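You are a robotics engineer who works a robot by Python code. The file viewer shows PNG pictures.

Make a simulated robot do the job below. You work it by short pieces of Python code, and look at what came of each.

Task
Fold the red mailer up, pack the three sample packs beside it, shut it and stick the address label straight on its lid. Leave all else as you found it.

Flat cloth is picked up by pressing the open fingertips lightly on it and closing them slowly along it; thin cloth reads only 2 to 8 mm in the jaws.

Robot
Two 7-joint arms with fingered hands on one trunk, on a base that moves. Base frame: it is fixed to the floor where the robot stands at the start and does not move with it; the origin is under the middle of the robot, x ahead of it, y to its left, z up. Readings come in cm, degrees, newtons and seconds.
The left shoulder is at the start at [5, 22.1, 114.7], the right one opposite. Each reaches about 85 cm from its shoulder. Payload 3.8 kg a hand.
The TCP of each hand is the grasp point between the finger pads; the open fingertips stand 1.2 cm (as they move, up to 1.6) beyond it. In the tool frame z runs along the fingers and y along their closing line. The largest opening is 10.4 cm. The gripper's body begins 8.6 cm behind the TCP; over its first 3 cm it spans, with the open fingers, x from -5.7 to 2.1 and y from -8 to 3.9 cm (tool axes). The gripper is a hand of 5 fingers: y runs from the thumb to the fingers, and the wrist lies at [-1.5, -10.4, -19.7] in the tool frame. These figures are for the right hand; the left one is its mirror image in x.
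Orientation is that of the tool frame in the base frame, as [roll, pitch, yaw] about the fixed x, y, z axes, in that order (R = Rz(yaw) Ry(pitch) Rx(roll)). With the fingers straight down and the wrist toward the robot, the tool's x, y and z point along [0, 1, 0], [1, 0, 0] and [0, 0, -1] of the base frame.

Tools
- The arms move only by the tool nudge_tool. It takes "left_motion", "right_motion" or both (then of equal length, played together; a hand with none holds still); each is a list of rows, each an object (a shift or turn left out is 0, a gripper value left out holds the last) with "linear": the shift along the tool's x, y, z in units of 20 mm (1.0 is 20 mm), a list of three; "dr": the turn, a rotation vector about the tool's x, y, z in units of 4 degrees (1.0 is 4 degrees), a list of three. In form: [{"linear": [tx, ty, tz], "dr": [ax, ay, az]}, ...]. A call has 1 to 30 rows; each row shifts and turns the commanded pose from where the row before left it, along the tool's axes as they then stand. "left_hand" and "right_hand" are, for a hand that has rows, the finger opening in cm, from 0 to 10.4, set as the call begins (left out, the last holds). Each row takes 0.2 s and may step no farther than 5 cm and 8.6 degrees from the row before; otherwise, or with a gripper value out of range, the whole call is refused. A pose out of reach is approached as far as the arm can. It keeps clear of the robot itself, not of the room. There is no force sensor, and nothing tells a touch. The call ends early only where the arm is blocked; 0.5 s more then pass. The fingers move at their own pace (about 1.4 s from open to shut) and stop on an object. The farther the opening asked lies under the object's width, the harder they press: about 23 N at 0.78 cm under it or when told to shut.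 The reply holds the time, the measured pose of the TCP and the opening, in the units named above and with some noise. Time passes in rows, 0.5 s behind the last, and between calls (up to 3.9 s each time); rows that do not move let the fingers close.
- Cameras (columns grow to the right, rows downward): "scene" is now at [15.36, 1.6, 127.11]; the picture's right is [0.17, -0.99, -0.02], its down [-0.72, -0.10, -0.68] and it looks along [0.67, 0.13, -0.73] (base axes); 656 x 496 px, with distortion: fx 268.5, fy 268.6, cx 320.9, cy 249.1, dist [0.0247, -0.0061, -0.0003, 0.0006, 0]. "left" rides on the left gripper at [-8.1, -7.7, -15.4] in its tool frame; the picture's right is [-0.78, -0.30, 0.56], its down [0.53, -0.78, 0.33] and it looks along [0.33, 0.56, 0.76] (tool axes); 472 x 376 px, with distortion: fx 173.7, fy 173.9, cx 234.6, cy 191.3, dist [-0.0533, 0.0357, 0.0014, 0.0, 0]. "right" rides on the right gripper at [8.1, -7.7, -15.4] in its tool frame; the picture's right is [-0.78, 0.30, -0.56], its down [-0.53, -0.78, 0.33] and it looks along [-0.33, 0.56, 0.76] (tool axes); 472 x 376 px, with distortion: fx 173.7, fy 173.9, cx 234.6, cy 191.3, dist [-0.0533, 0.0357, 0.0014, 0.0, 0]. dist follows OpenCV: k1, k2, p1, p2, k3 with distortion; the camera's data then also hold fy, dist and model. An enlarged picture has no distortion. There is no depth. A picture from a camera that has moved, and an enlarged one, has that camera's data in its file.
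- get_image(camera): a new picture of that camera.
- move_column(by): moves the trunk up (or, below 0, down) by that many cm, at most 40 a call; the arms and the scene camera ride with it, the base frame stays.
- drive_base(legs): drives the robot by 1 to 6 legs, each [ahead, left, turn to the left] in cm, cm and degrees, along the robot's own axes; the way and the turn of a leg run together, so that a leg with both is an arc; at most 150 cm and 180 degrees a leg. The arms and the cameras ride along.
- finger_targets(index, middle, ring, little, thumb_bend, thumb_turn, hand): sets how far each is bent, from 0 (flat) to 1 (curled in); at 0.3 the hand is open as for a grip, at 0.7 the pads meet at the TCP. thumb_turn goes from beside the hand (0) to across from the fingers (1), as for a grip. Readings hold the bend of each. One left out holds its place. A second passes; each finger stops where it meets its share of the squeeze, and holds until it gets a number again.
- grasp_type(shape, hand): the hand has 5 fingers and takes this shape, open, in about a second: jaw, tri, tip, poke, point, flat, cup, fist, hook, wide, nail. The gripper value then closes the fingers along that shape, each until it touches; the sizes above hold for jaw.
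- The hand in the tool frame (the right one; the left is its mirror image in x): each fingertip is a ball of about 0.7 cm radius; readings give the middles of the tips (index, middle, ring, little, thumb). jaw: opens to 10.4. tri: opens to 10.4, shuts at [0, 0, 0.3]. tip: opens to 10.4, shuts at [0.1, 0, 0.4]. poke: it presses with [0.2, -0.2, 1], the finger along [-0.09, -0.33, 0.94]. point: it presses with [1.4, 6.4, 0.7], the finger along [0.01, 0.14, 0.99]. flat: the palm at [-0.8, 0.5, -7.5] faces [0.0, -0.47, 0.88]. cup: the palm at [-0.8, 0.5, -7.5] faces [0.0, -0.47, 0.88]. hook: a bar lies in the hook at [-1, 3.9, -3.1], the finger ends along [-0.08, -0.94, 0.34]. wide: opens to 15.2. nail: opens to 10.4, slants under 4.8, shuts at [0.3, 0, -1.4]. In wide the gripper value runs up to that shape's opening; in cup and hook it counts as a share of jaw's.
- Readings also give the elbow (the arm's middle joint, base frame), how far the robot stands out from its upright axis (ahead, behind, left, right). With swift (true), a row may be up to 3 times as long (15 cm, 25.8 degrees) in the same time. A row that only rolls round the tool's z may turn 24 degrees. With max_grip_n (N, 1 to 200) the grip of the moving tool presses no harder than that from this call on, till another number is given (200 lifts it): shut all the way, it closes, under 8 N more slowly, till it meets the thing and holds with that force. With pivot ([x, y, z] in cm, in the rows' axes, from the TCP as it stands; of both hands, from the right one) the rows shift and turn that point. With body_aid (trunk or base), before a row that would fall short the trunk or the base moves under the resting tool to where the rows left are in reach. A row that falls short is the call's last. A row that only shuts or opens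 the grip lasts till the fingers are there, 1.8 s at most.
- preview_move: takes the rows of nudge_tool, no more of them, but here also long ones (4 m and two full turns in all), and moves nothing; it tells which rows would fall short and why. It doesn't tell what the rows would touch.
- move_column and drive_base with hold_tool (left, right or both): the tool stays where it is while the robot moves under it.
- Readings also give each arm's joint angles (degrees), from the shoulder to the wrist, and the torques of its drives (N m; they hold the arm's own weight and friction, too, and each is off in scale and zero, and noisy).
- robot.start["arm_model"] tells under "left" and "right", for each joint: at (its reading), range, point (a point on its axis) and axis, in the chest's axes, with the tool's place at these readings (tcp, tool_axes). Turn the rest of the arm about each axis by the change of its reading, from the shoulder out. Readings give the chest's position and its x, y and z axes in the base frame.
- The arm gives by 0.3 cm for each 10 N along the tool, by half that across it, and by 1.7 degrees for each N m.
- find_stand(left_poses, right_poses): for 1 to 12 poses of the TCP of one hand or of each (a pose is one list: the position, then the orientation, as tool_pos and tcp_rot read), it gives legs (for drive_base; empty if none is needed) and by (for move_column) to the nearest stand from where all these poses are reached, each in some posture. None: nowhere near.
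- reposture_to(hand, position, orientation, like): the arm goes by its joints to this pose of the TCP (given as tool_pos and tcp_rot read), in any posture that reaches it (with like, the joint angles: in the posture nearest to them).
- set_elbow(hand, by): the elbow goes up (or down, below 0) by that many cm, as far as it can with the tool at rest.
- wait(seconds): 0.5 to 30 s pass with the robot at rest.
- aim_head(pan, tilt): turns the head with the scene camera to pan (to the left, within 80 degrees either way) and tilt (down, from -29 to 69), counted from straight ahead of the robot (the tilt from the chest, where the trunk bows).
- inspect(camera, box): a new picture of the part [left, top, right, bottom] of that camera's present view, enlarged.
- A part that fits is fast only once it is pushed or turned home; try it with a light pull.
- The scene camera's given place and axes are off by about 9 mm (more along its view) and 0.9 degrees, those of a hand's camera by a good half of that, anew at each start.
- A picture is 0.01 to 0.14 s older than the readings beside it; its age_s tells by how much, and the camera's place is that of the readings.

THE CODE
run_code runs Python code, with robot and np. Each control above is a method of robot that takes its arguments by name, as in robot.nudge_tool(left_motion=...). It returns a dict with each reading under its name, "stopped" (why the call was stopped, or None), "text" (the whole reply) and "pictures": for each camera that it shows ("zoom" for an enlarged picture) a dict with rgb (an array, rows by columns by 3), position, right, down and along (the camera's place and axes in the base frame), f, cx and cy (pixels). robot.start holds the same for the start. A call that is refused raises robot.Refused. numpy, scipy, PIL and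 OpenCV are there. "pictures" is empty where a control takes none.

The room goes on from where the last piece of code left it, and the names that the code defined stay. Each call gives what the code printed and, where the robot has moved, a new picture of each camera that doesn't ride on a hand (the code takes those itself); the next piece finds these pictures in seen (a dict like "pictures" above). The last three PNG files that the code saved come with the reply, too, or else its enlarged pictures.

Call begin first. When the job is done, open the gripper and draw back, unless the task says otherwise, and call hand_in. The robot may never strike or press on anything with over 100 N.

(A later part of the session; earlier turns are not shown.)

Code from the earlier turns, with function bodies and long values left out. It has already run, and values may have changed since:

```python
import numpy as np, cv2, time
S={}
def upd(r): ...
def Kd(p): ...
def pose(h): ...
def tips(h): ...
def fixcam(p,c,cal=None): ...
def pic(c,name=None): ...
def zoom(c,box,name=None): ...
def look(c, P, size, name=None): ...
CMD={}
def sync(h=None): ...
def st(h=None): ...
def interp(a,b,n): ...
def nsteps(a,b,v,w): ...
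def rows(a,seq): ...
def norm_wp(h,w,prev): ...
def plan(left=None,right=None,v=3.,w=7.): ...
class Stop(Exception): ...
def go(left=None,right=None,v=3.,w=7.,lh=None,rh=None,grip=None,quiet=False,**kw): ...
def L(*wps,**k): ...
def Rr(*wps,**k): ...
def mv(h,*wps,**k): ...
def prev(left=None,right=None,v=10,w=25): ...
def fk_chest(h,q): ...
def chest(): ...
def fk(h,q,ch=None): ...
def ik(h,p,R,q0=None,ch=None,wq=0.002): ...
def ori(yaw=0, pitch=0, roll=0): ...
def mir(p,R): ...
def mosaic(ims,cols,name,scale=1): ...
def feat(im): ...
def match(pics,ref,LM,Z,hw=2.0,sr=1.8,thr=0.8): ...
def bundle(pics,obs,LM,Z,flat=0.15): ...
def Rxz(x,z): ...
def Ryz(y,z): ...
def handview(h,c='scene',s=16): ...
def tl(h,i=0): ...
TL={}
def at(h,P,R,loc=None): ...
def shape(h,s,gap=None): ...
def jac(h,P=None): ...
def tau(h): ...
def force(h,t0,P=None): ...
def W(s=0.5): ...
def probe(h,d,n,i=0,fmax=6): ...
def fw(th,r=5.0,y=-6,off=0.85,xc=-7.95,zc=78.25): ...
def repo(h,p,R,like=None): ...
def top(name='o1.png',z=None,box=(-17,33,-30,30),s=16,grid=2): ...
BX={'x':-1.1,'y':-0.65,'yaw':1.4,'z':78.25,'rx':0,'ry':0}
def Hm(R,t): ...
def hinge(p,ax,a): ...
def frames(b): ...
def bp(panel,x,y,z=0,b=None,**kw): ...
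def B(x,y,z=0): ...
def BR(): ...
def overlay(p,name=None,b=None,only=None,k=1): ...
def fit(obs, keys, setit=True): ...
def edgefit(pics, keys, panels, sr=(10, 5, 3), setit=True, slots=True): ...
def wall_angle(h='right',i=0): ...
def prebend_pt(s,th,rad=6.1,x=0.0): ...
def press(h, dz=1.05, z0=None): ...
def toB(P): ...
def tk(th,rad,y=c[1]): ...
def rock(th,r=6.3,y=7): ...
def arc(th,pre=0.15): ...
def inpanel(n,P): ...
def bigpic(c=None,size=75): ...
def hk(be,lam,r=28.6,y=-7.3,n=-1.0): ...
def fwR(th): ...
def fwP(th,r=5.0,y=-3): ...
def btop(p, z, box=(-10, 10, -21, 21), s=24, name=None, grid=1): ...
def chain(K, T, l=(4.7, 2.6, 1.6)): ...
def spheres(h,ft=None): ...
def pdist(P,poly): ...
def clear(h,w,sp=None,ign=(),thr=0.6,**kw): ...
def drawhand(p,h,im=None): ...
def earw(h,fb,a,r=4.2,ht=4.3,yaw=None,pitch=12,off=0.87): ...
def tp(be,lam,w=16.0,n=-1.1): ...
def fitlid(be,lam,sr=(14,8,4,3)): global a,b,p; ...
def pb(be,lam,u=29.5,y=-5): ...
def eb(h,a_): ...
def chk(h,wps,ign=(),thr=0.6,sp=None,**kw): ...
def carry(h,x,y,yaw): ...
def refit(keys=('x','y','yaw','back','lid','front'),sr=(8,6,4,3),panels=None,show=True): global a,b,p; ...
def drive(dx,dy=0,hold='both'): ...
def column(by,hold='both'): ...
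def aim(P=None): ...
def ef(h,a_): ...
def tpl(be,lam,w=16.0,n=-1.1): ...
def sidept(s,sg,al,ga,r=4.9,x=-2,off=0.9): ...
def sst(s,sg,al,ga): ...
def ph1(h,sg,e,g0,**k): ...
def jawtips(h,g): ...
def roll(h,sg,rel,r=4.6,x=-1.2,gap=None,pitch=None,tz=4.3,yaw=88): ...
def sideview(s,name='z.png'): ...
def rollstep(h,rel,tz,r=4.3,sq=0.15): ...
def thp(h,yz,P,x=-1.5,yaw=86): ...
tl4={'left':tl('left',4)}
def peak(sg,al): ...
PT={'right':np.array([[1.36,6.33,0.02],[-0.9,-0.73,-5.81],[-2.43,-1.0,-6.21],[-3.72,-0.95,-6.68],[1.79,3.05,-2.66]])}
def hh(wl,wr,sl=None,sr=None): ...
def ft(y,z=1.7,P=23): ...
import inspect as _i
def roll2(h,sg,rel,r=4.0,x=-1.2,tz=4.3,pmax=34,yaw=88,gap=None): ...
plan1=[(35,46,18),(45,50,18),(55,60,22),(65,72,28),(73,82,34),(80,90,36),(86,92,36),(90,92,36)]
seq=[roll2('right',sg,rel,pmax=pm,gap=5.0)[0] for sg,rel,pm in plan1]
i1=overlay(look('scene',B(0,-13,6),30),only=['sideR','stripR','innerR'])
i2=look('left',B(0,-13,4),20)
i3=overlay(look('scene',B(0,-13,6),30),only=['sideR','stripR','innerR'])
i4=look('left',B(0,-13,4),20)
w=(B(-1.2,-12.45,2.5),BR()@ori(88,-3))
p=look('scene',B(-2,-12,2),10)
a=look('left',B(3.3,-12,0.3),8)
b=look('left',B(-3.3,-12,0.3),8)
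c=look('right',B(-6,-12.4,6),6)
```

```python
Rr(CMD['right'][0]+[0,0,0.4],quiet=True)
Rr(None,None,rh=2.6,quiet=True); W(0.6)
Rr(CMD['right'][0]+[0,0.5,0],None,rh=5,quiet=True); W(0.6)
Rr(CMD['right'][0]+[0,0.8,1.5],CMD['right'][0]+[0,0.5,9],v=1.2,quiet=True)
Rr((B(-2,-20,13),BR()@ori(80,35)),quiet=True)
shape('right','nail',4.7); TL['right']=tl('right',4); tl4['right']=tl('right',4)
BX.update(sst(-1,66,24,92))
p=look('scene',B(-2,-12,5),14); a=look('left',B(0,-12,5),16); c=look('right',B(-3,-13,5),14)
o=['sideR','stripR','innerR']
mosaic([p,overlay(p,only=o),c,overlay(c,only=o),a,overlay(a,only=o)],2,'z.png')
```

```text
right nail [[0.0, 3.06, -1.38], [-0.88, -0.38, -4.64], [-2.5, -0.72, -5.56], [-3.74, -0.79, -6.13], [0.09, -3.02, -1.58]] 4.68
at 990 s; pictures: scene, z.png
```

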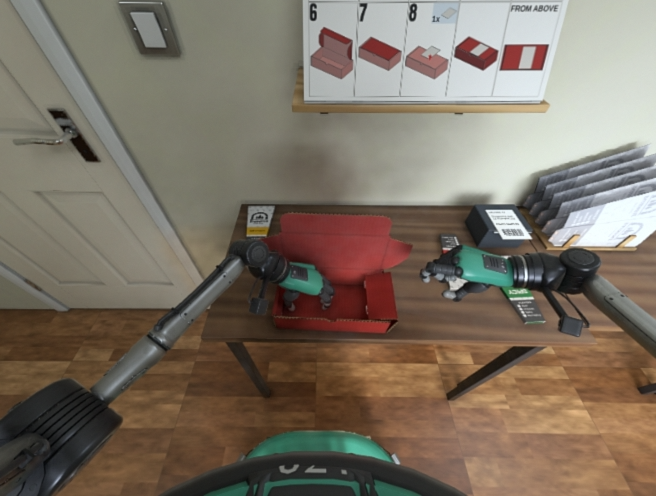

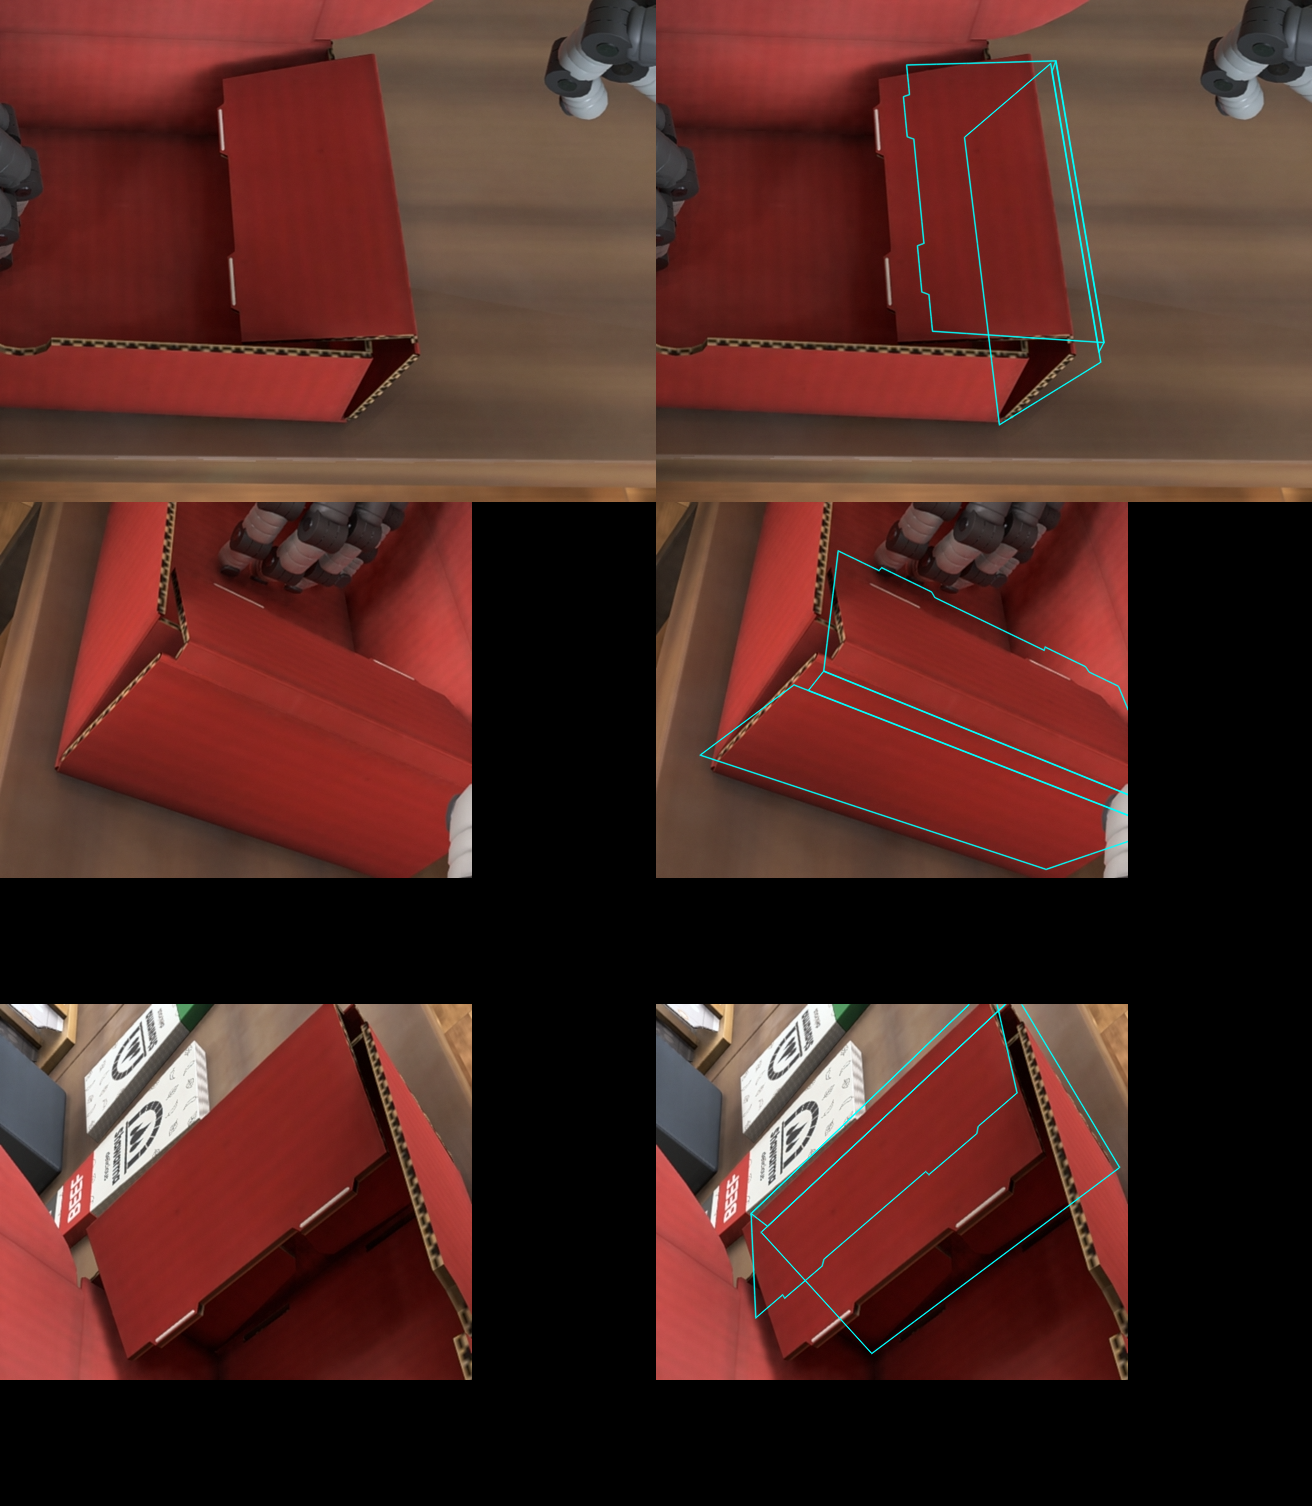

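```python
BX.update(sst(-1,76,28,92))
path1=[(15.1,6.7),(14.5,6.75),(14.0,6.8),(13.4,6.9),(12.7,7.0)]
path2=[((12.3,6.85),56),((12.05,6.55),53),((11.9,6.25),50),((11.75,5.95),47),((11.65,5.7),43),((11.6,5.45),38),((11.6,5.25),33),((11.6,5.05),28)]
allw=[thp('right',(18,8.5),58),thp('right',(15.8,7.1),58)]+[thp('right',yz,58) for yz in path1]+[thp('right',yz,P) for yz,P in path2]
prev(right=allw); print([hh(pose('left'),w)[2] for w in allw]); chk('right',allw[:2])
print([ik('right',*w) for w in allw[::4]])
```

```text
every row is in reach
right fingertips at the last pose, as now bent (base frame): [[48.7, 15.9, 87.0], [50.9, 11.7, 88.2], [52.6, 11.5, 88.8], [53.9, 11.4, 89.3], [50.1, 10.6, 84.1]]
[np.float64(15.9), np.float64(13.4), np.float64(12.6), np.float64(12.1), np.float64(11.6), np.float64(11.0), np.float64(10.4), np.float64(9.7), np.float64(9.1), np.float64(8.5), np.float64(7.8), np.float64(7.1), np.float64(6.3), np.float64(5.6), np.float64(5.0)]
[(array([  13.2 ,   34.61,  -16.16,   67.21,  134.38,  -85.88, -107.16]), np.float64(0.0010038825259082206)), (array([  13.62,   30.64,  -18.64,   66.96,  132.02,  -82.45, -108.65]), np.float64(0.0010216764125410428)), (array([  13.15,   31.34,  -21.13,   72.25,  128.21,  -76.14, -105.67]), np.float64(0.0007815323411742635)), (array([ 14.42,  35.8 , -26.95,  81.05, 116.53, -65.68, -95.62]), np.float64(0.0004349339690646921))]
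at 990 s; pictures: scene
```

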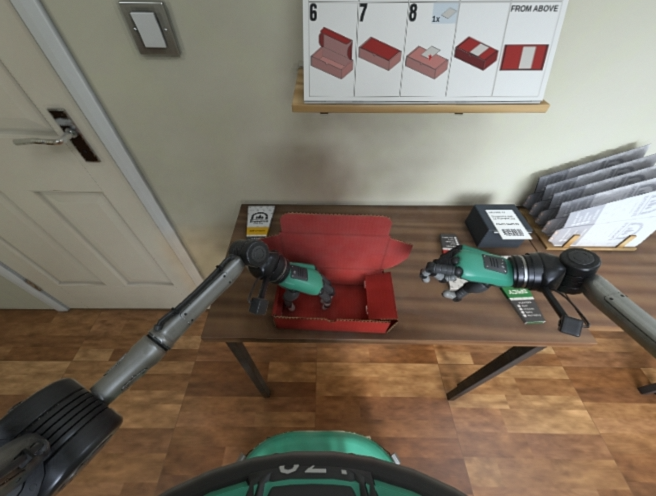

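```python
Rr(*allw[:2],v=1.5,quiet=True); t0=tau('right'); ims=[]
for yz in path1:
    Rr(thp('right',yz,58),v=0.4,quiet=True); print(yz,force('right',t0,tips('right')[4]),toB(tips('right')[4]))
ims+=[look('scene',B(-2,-12,6),14),look('right',B(-3,-13.5,6),14)]
for yz,P in path2[:4]:
    Rr(thp('right',yz,P),v=0.3,w=2,quiet=True); F=force('right',t0,tips('right')[4]); print(yz,F,toB(tips('right')[4]),tl('right',4),pose('right')[0]-CMD['right'][0])
    if np.linalg.norm(F)>35: break
ims+=[look('scene',B(-2,-12,6),14),look('right',B(-4,-12.5,6),10)]
mosaic(ims,2,'z.png')
```

```text
(15.1, 6.7) [ 0.21  1.01 -0.29] [ -1.42 -14.58   7.85]
(14.5, 6.75) [ 0.06  1.53 -1.42] [ -1.42 -14.27   7.84]
(14.0, 6.8) [ 1.56  2.34 -3.1 ] [ -1.49 -13.71   8.03]
(13.4, 6.9) [ 1.03  2.86 -1.57] [ -1.6  -12.93   7.81]
(12.7, 7.0) [ 1.03  4.6  -1.91] [ -1.58 -12.43   8.06]
(12.3, 6.85) [ 0.94  7.86 -4.83] [ -1.4  -12.26   8.05] [ 0.11 -3.23 -1.47] [ 0.09 -0.25  0.29]
(12.05, 6.55) [  3.04  11.73 -10.31] [ -1.32 -12.26   8.  ] [ 0.1  -3.15 -1.56] [ 0.16 -0.51  0.41]
(11.9, 6.25) [  4.33  12.04 -12.6 ] [ -1.31 -12.     7.91] [-0.04 -3.13 -1.57] [ 0.03 -0.44  0.6 ]
(11.75, 5.95) [  3.42  12.98 -18.21] [ -1.38 -11.85   7.67] [ 0.22 -3.15 -1.43] [ 0.21 -0.6   0.77]
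at 999 s; pictures: scene, z.png
```

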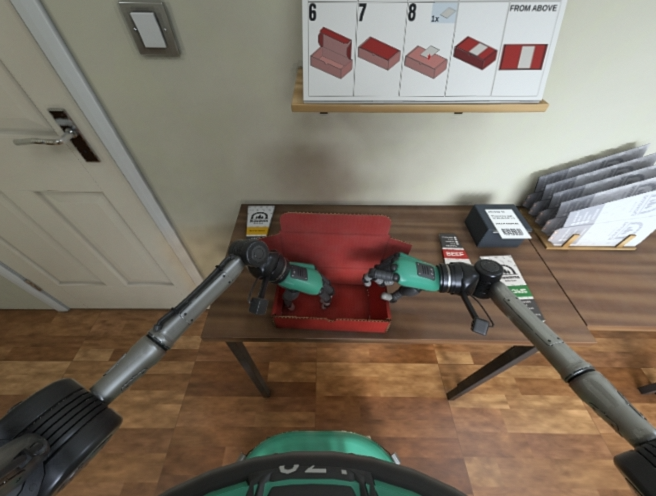

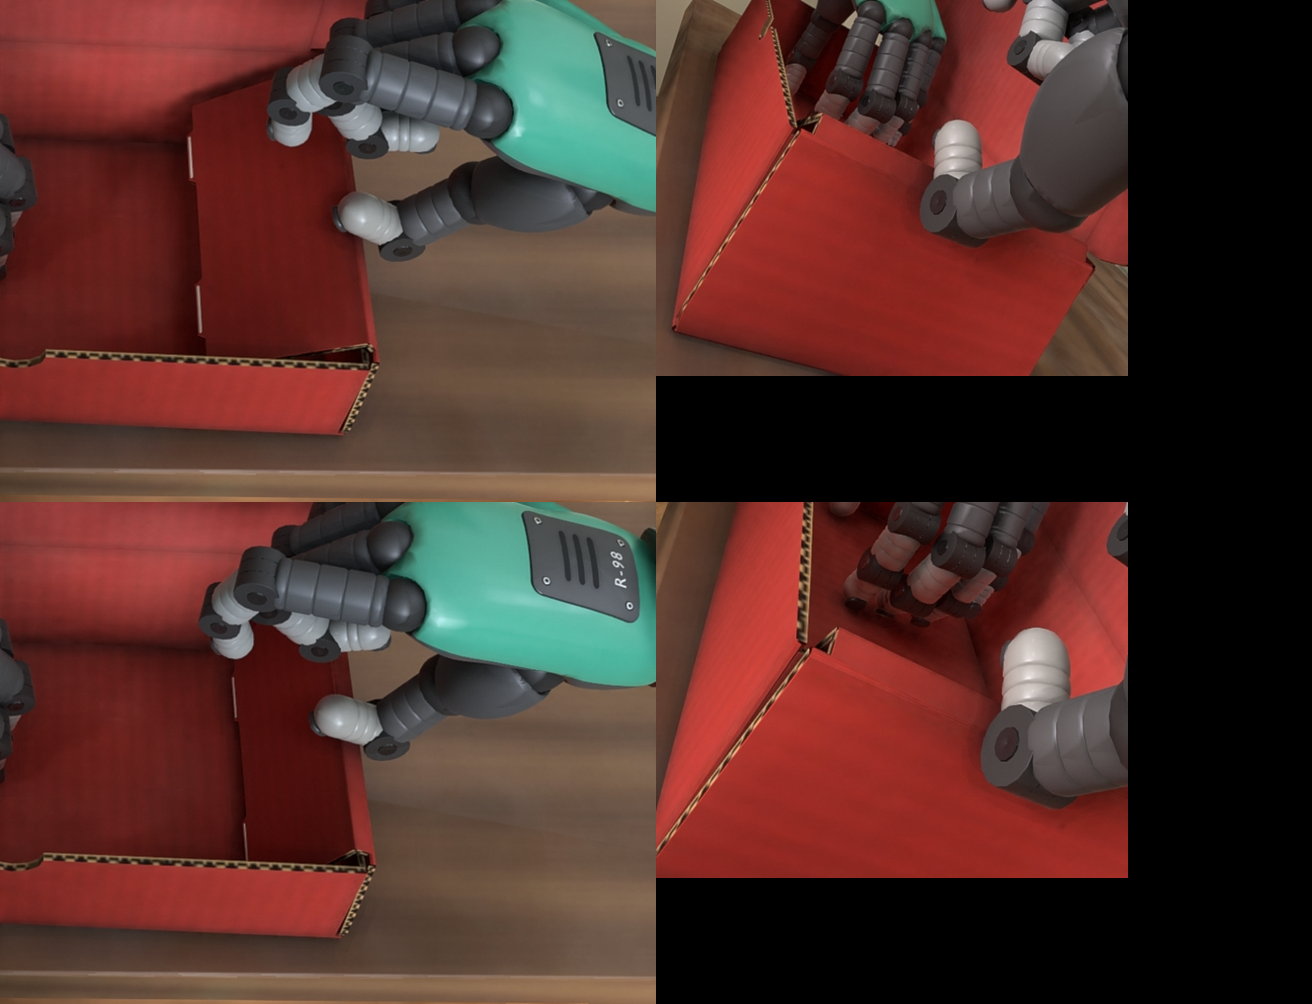

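```python
ims=[]
for i,(yz,P) in enumerate(path2[4:]):
    Rr(thp('right',yz,P),v=0.3,w=2,quiet=True); F=force('right',t0,tips('right')[4]); print(yz,F,toB(tips('right')[4]),tl('right',4),pose('right')[0]-CMD['right'][0])
    if i%2: ims+=[look('scene',B(-2,-12,6),14),look('right',B(-4,-12.5,6),10),look('left',B(0,-12,3),16)]
    if np.linalg.norm(F)>40: break
mosaic(ims,3,'z.png',0.75)
```

```text
(11.65, 5.7) [  6.36  13.04 -23.72] [ -1.42 -11.7    7.78] [ 0.13 -3.21 -1.48] [ 0.07 -0.51  1.15]
(11.6, 5.45) [  6.36  12.69 -26.46] [ -1.48 -11.58   7.58] [ 0.13 -3.21 -1.48] [ 0.03 -0.53  1.24]
(11.6, 5.25) [  6.87  12.66 -27.  ] [ -1.36 -11.44   7.47] [ 0.13 -3.21 -1.48] [ 0.16 -0.47  1.36]
STOPPED None
left pos [-2.39  3.58 79.4 ] rpy [179.7  -0.4   5.7] err [0.17 0.   1.12] [-0.3 -0.4  0.1] gap 6.1 q [ 23.  18. -37.  84.  57. -69. -57.]
right pos [-3.16 -9.86 85.64] rpy [153.7   0.9 173. ] err [ 0.17 -0.6   1.46] [-1.8 -0.7 -0.6] gap 4.67 q [ 18.  42. -33.  90. 106. -59. -83.]
Traceback (most recent call last):
  File "code147", line 3, in <module>
    Rr(thp('right',yz,P),v=0.3,w=2,quiet=True); F=force('right',t0,tips('right')[4]); print(yz,F,toB(tips('right')[4]),tl('right',4),pose('right')[0]-CMD['right'][0])
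    ~~^^^^^^^^^^^^^^^^^^^^^^^^^^^^^^^^^^^^^^^^
Stop: None
at 1003 s; pictures: scene, 1268_zoom.png, 1270_zoom.png, 1272_zoom.png
```

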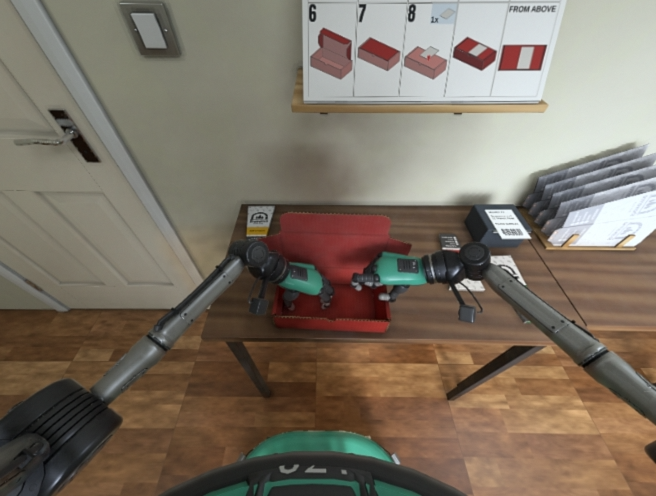

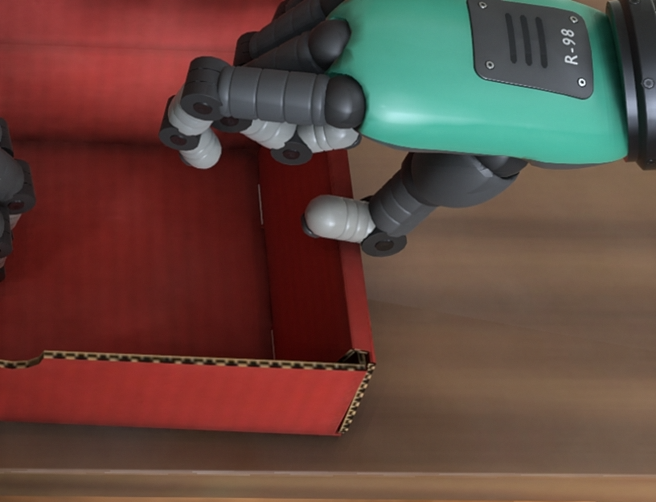

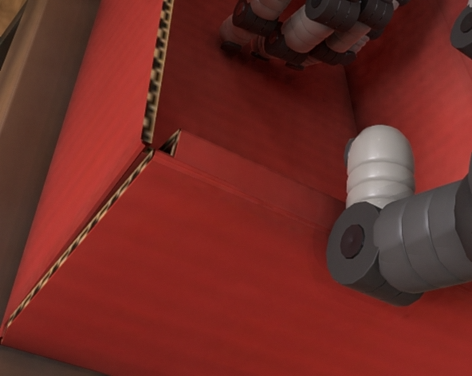

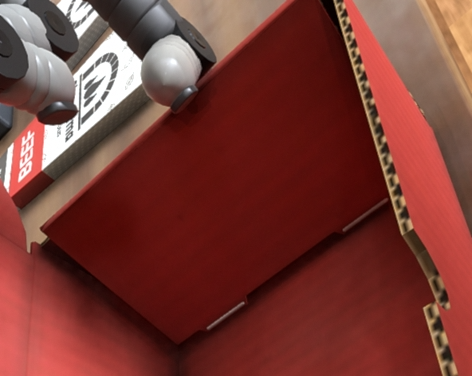

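```python
print(CMD['right'][0],thp('right',(11.6,5.05),28)[0],pose('right')[0],force('right',t0,tips('right')[4]))
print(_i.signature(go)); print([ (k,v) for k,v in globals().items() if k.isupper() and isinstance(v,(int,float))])
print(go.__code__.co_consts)
```

```text
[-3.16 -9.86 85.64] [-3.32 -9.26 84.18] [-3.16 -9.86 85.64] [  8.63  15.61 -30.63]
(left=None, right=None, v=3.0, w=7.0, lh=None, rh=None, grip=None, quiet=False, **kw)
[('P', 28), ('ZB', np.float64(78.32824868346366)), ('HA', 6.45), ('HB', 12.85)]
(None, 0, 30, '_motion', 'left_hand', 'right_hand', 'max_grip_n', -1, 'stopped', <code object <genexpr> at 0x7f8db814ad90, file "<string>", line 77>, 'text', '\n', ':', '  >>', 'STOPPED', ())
at 1003 s; pictures: none, as the robot has not moved
```

```python
print(S.get('text','')[:600] if 'text' in S else '')
CMD['right']=thp('right',(11.6,5.05),28)
Rr(thp('right',(11.95,5.45),28),v=0.3,quiet=True)
print(force('right',t0,tips('right')[4]),toB(tips('right')[4]),pose('right')[0]-CMD['right'][0])
upd(robot.finger_targets(index=1.0,hand='right')); print(S['right_fingertips'],force('right',t0,tips('right')[4]))
BX.update(sst(-1,90,75,92))
sideview(-1)
```

```text
[  5.89   8.74 -22.81] [ -1.27 -11.4    7.44] [ 0.19 -0.18  1.16]
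[[0.69, 0.32, -2.57], [-0.88, -0.38, -4.64], [-2.5, -0.72, -5.56], [-3.74, -0.79, -6.13], [0.05, -3.2, -1.37]] [  6.59   7.98 -22.8 ]
at 1005 s; pictures: scene, z.png
```

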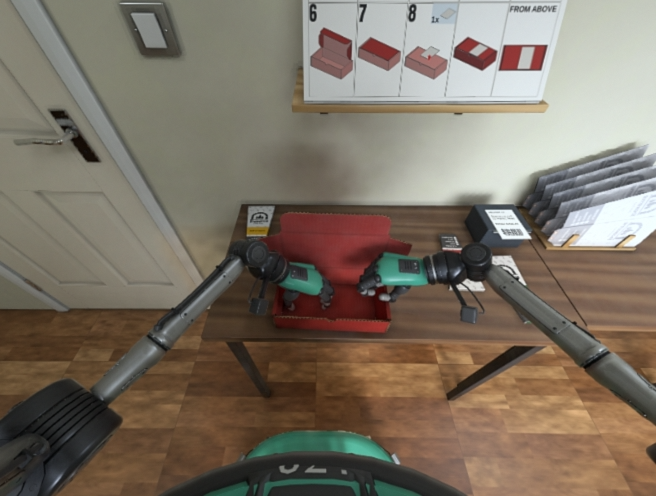

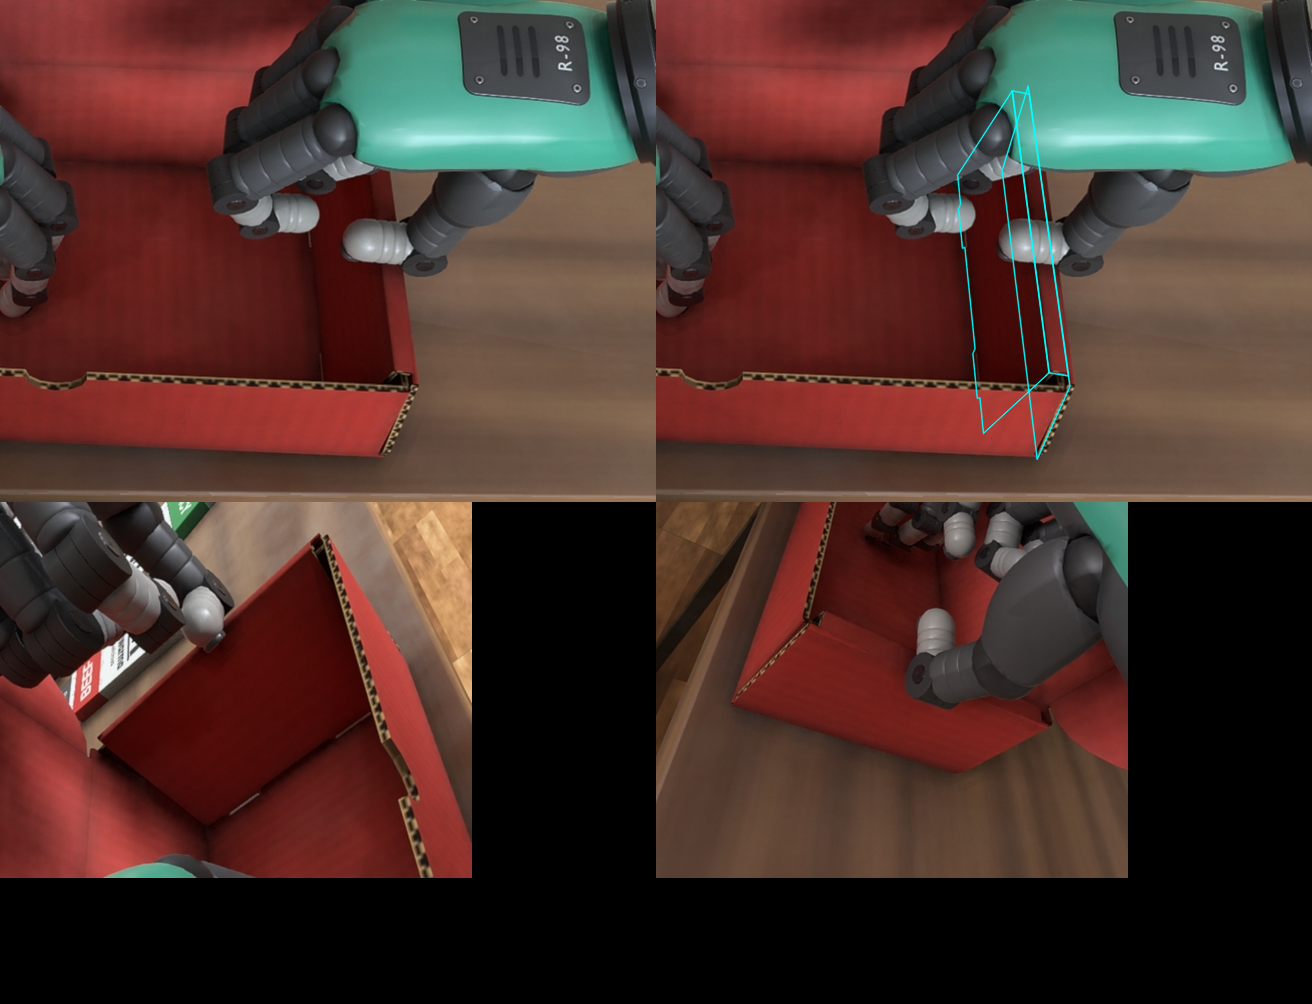

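```python
L(CMD['left'][0]+[0,0,2.3],v=1,quiet=True); L(CMD['left'][0]+[0,0,8],v=2,quiet=True)
spL=spheres('left',PT['left'])
print(hh(pose('left'),pose('right'),sl=spL), clear('left',pose('left'),sp=spL))
shape('left','point'); TL['left']=tl('left',0)
def ftl(y,z=1.7,P=23,x=-2.0): return at('left',B(x,-y,z),BR()@ori(-88,P))
refit(('x','y','yaw'),sr=(5,4,3),panels=['front','sideL','stripL','sideR'])
wps=[ftl(-1,8,10),ftl(2.5,2.5,16),ftl(8,1.7),ftl(10,1.7),ftl(11.5,1.7)]
chk('left',wps,ign=[('','table')],thr=0.4)
for w in wps: print(hh(w,pose('right')))
prev(left=wps)
```

```text
('index3', 'middle1', np.float64(4.8)) 
left point [[-1.39, 6.32, 0.02], [0.99, -0.72, -5.83], [2.5, -0.96, -6.29], [3.67, -0.93, -6.71], [-1.67, 3.16, -2.67]] 9.61
{'x': -1.82, 'y': -1.87, 'yaw': -2.7} n 259 med px 0.68
  step 14 of 16 [-0.81 -4.13 -0.75] index3/innerR 0.1
  step 15 of 16 [-0.81 -5.63 -0.75] index3/innerR -0.6 index2/innerR 0.1 index3/earFR 0.3
('index3', 'middle1', np.float64(7.5))
('index1', 'middle1', np.float64(7.8))
('middle1', 'middle1', np.float64(4.5))
('middle1', 'middle1', np.float64(3.0))
('palm', 'middle1', np.float64(2.3))
every row is in reach
left fingertips at the last pose, as now bent (base frame): [[49.5, 9.8, 78.9], [48.7, 18.8, 81.5], [49.9, 19.7, 81.8], [51.0, 20.3, 82.2], [47.8, 13.5, 80.1]]
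at 1010 s; pictures: scene, z.png
```

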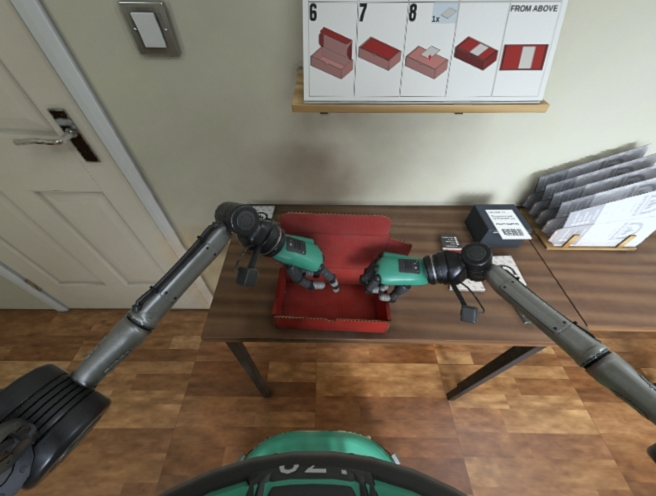

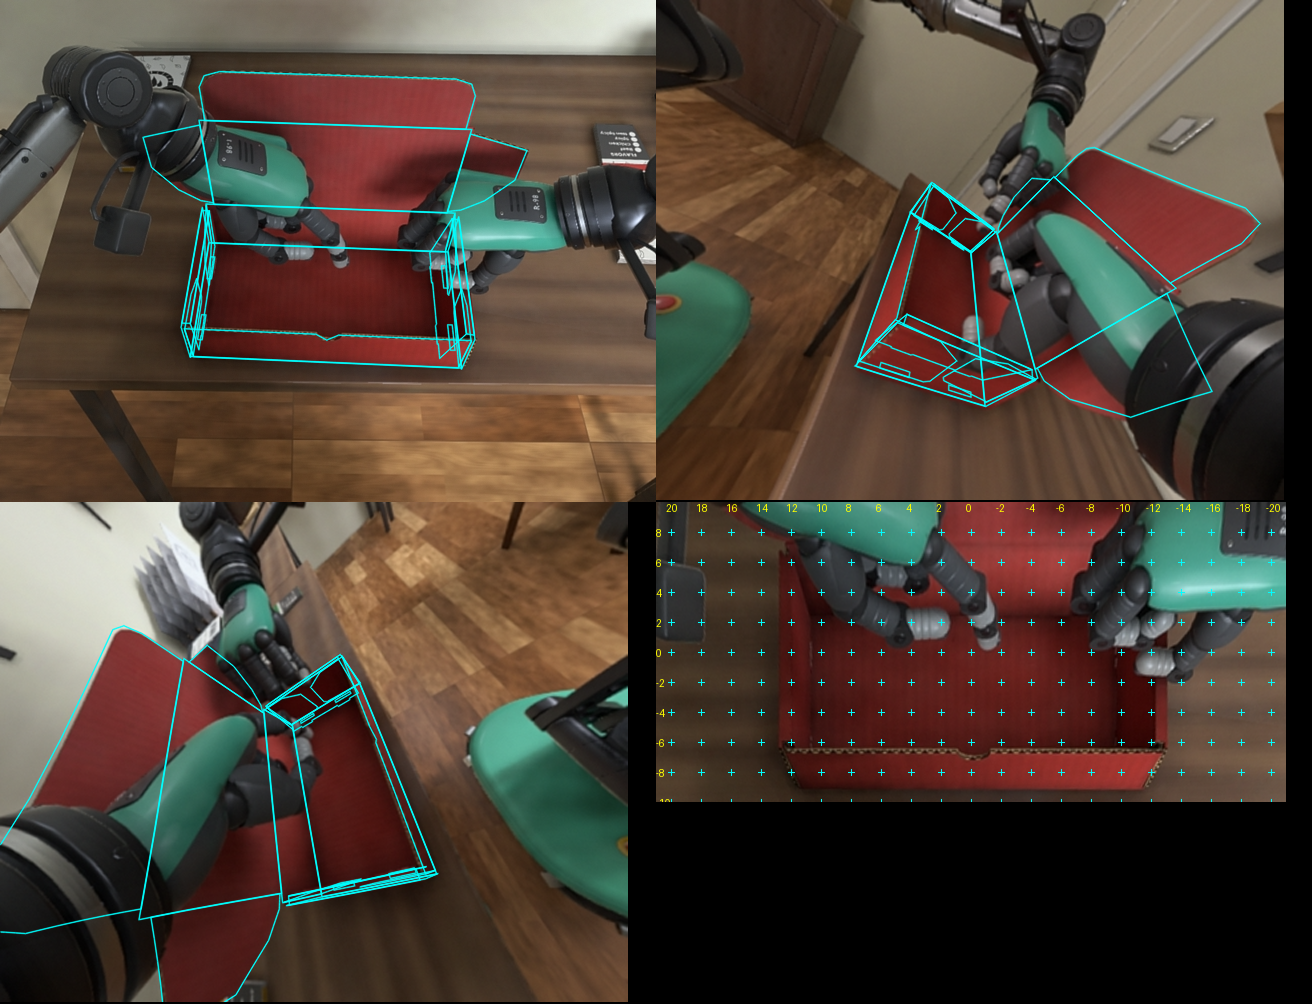

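```python
L(*wps[:3],v=1.5,w=6,quiet=True)
L(ftl(9.2,1.6),v=0.5,quiet=True)
tl0=tau('left')
for y in [9.8,10.3,10.8,11.2,11.6,11.9,12.2]:
    L(ftl(y,1.5),v=0.4,quiet=True)
    F=force('left',tl0,tips('left')[0])
    print(y,toB(tips('left')[0]),F,force('right',t0,tips('right')[4]))
    if abs(F[1])>22: break
BX.update(sst(-1,90,90,90))
p=look('scene',B(1,-12,1),12)
mosaic([p,overlay(p,only=['innerR','base']),look('right',B(0,-12,3),20),look('left',B(0,-12,4),16)],2,'y.png')
```

```text
9.8 [-2.23 -9.47  0.64] [-0.04  0.03 -0.21] [  7.92   8.38 -24.7 ]
10.3 [ -2.14 -10.06   0.61] [-0.15 -2.83 -2.45] [  8.04   8.58 -24.78]
10.8 [-2.19 -9.88  0.61] [-0.21 -7.37 -4.28] [  7.09   8.88 -24.  ]
11.2 [ -2.18 -10.08   0.53] [  0.38 -13.61  -6.76] [  7.27   9.79 -23.91]
11.6 [ -2.25 -10.05   0.5 ] [  0.53 -18.87  -7.74] [  7.25  10.85 -24.09]
11.9 [ -2.05 -10.32   0.62] [  0.08 -21.65  -7.08] [  7.24  13.65 -24.88]
STOPPED None
left pos [-3.02 -6.83 76.53] rpy [155.9   0.3  -1. ] err [-0.08  1.33 -0.77] [-1.1  0.3 -0.3] gap 0.0 q [ 24.   4. -34.  61.  80. -62. -88.]
right pos [ -3.12 -10.05  85.85] rpy [153.9   0.7 173.1] err [ 0.21 -0.45  1.27] [-2.  -0.5 -0.5] gap 3.69 q [ 18.  42. -32.  90. 107. -60. -83.]
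Traceback (most recent call last):
  File "code151", line 5, in <module>
    L(ftl(y,1.5),v=0.4,quiet=True)
    ~^^^^^^^^^^^^^^^^^^^^^^^^^^^^^
Stop: None
at 1020 s; pictures: scene
```

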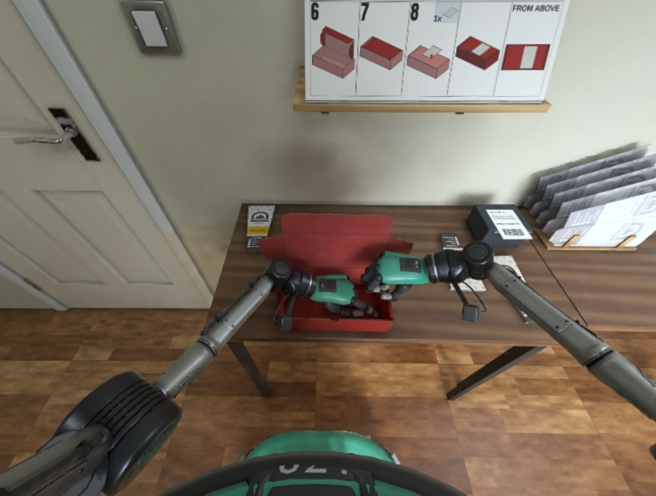

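```python
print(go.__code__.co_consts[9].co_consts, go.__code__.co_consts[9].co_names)
CMD['right']=thp('right',(11.95,5.45),28)
w=ftl(12.2,1.5); CMD['left']=(w[0]+np.array([-0.17,0,-1.05]),w[1])
L(ftl(11.3,1.4),v=0.4,quiet=True)
print(toB(tips('left')[0]),force('left',tl0,tips('left')[0]),force('right',t0,tips('right')[4]),pose('left')[0]-CMD['left'][0])
BX.update(sst(-1,90,90,90))
p=look('scene',B(1,-12,1),12)
mosaic([p,overlay(p,only=['innerR','base']),look('right',B(0,-12,3),20),look('left',B(0,-12,4),16)],2,'y.png')
```

```text
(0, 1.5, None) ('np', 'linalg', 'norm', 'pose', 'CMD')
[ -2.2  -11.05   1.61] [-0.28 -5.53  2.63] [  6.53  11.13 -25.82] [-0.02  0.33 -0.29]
at 1021 s; pictures: scene, y.png
```

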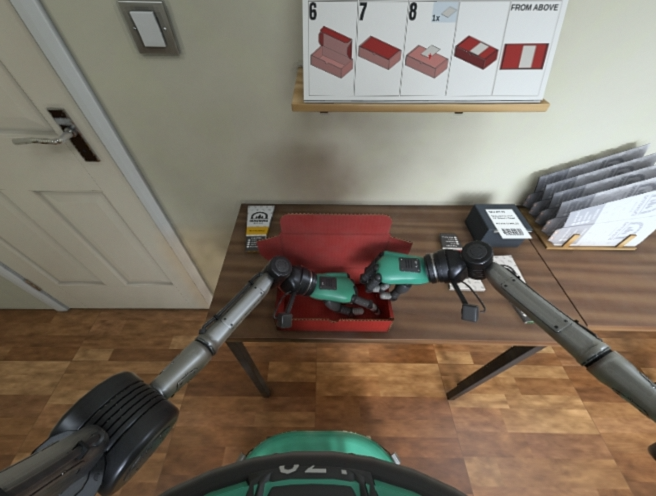

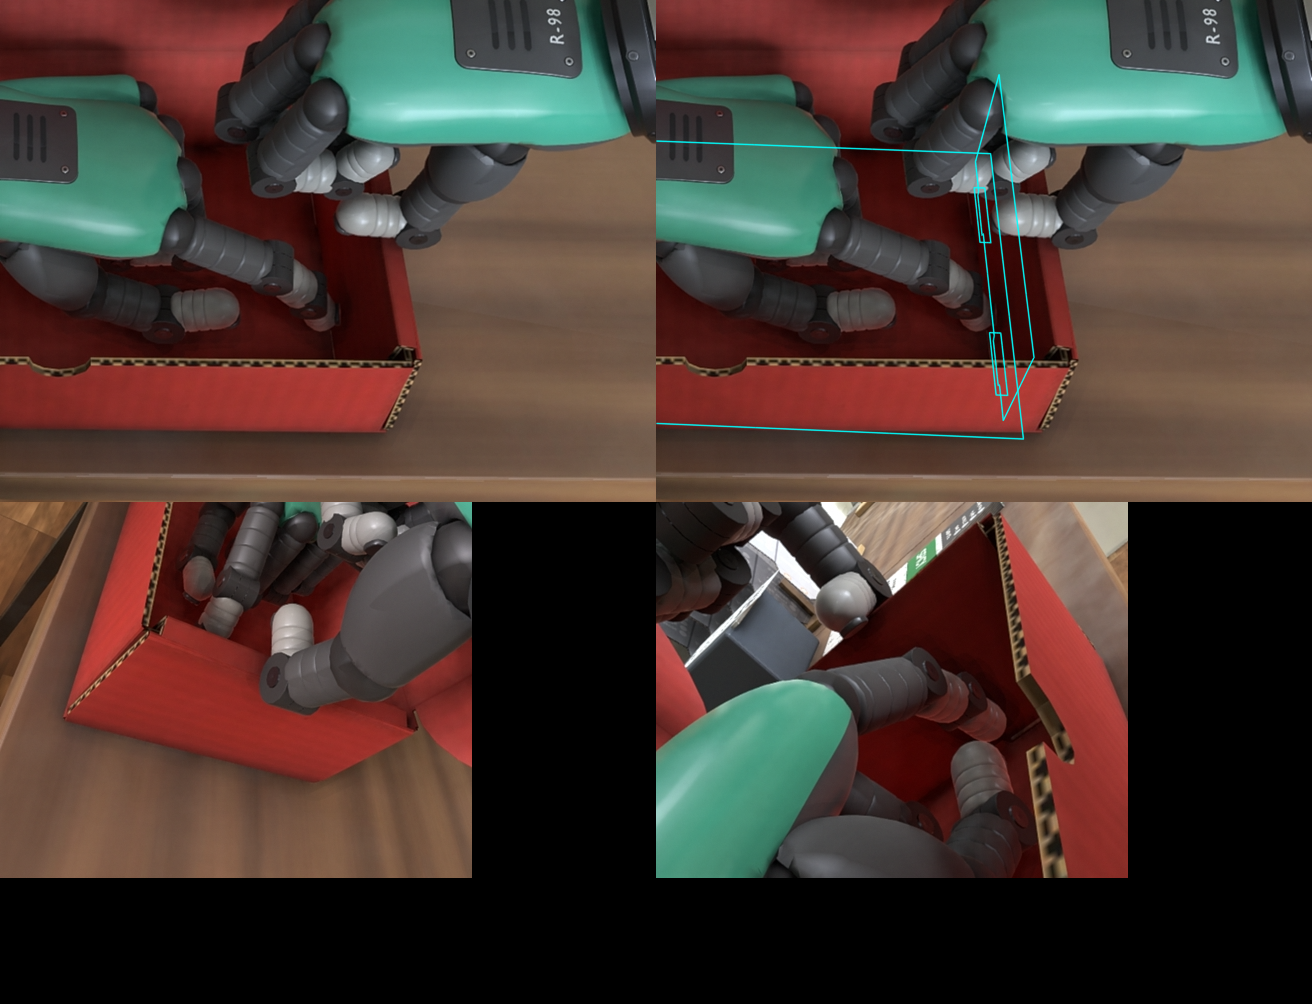

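```python
def setlag(v):
    c=go.__code__; cs=list(c.co_consts); g=cs[9]; gc=list(g.co_consts); gc[1]=v
    cs[9]=g.replace(co_consts=tuple(gc)); go.__code__=c.replace(co_consts=tuple(cs))
setlag(2.2)
BX.update(y=-2.55,yaw=-0.3,x=-1.75)
refit(('x','y','yaw'),sr=(6,4,3),panels=['front','sideL','stripL','sideR'],show=False)
print(toB(tips('left')[0]),toB(tips('right')[4]))
for y in [10.9,11.3,11.7,12.0,12.3]:
    L(ftl(y,1.5),v=0.4,quiet=True)
    F=force('left',tl0,tips('left')[0])
    print(y,toB(tips('left')[0]),F,force('right',t0,tips('right')[4]),toB(tips('right')[4]))
    if abs(F[1])>22: break
p=look('scene',B(1,-12,1),12)
mosaic([p,overlay(p,only=['innerR','base']),look('right',B(0,-12,3),20),look('left',B(0,-12,4),16)],2,'y.png')
```

```text
{'x': -1.94, 'y': -2.44, 'yaw': -0.94} n 180 med px 0.63
[ -2.43 -10.41   1.61] [ -1.21 -11.07   7.55]
10.9 [ -2.38 -10.46   1.83] [ 1.83 -8.89 -0.77] [  6.12  12.07 -25.36] [ -1.3  -11.09   7.51]
11.3 [ -2.37 -10.54   1.84] [  3.2  -14.25  -5.48] [  6.3   13.49 -25.75] [ -1.49 -10.95   7.39]
11.7 [ -2.38 -10.52   1.55] [  3.86 -19.53  -8.32] [  5.91  13.8  -25.1 ] [ -1.52 -10.92   7.39]
12.0 [ -2.23 -10.54   1.78] [  5.2  -22.58  -8.99] [  5.22  13.31 -24.4 ] [ -1.52 -10.92   7.39]
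at 1024 s; pictures: scene, y.png
```

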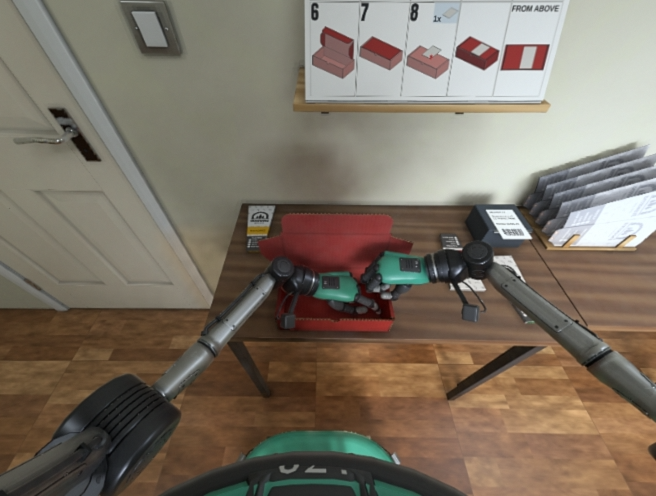

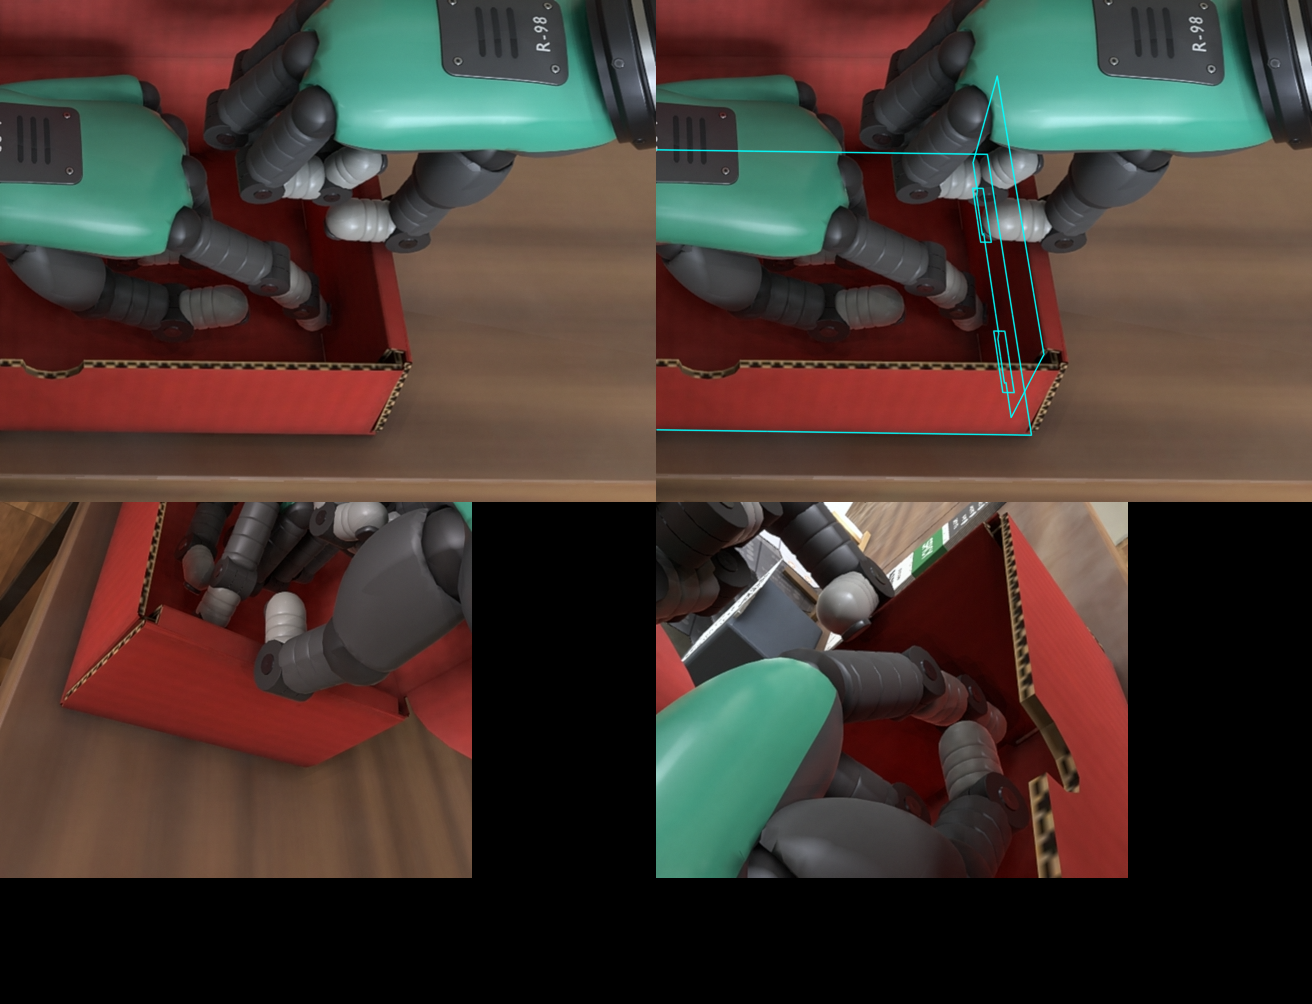

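```python
def rep(tag): print(tag,'tip',toB(tips('left')[0]),force('left',tl0,tips('left')[0]),'thumb',toB(tips('right')[4]),force('right',t0,tips('right')[4]))
L(ftl(11.4,1.9),v=0.4,quiet=True); rep('a')
c0=CMD['right'][0].copy()
for dz in (0.3,0.55,0.8):
    Rr(c0+[0,0,dz],v=0.3,quiet=True); rep(dz)
for y in (11.7,12.0):
    L(ftl(y,2.0),v=0.3,quiet=True); rep(y)
p=look('scene',B(1,-12,1),12)
mosaic([p,overlay(p,only=['innerR','base']),look('right',B(0,-12,3),20),look('left',B(0,-12,4),16)],2,'y.png')
```

```text
a tip [ -2.02 -10.45   1.57] [  3.68 -15.26   0.49] thumb [ -1.48 -10.97   7.39] [  5.66  12.33 -25.15]
0.3 tip [ -2.2  -10.56   1.61] [  4.37 -16.43   0.77] thumb [ -1.5  -10.92   7.41] [  5.37  13.19 -21.92]
0.55 tip [ -2.02 -10.78   1.71] [  1.71 -14.45   1.54] thumb [ -1.01 -10.84   7.48] [  5.09  11.74 -18.4 ]
0.8 tip [ -1.79 -11.22   2.13] [  0.49 -11.79   1.15] thumb [ -1.24 -10.87   7.56] [  3.07   8.47 -14.66]
11.7 tip [ -1.88 -11.17   2.17] [ -0.55 -11.95  -1.44] thumb [ -1.14 -10.79   7.45] [  3.28   8.69 -14.75]
12.0 tip [ -1.73 -11.26   2.06] [ -0.64 -14.16  -3.74] thumb [ -1.14 -10.78   7.45] [  2.97   8.78 -14.53]
at 1028 s; pictures: scene, y.png
```

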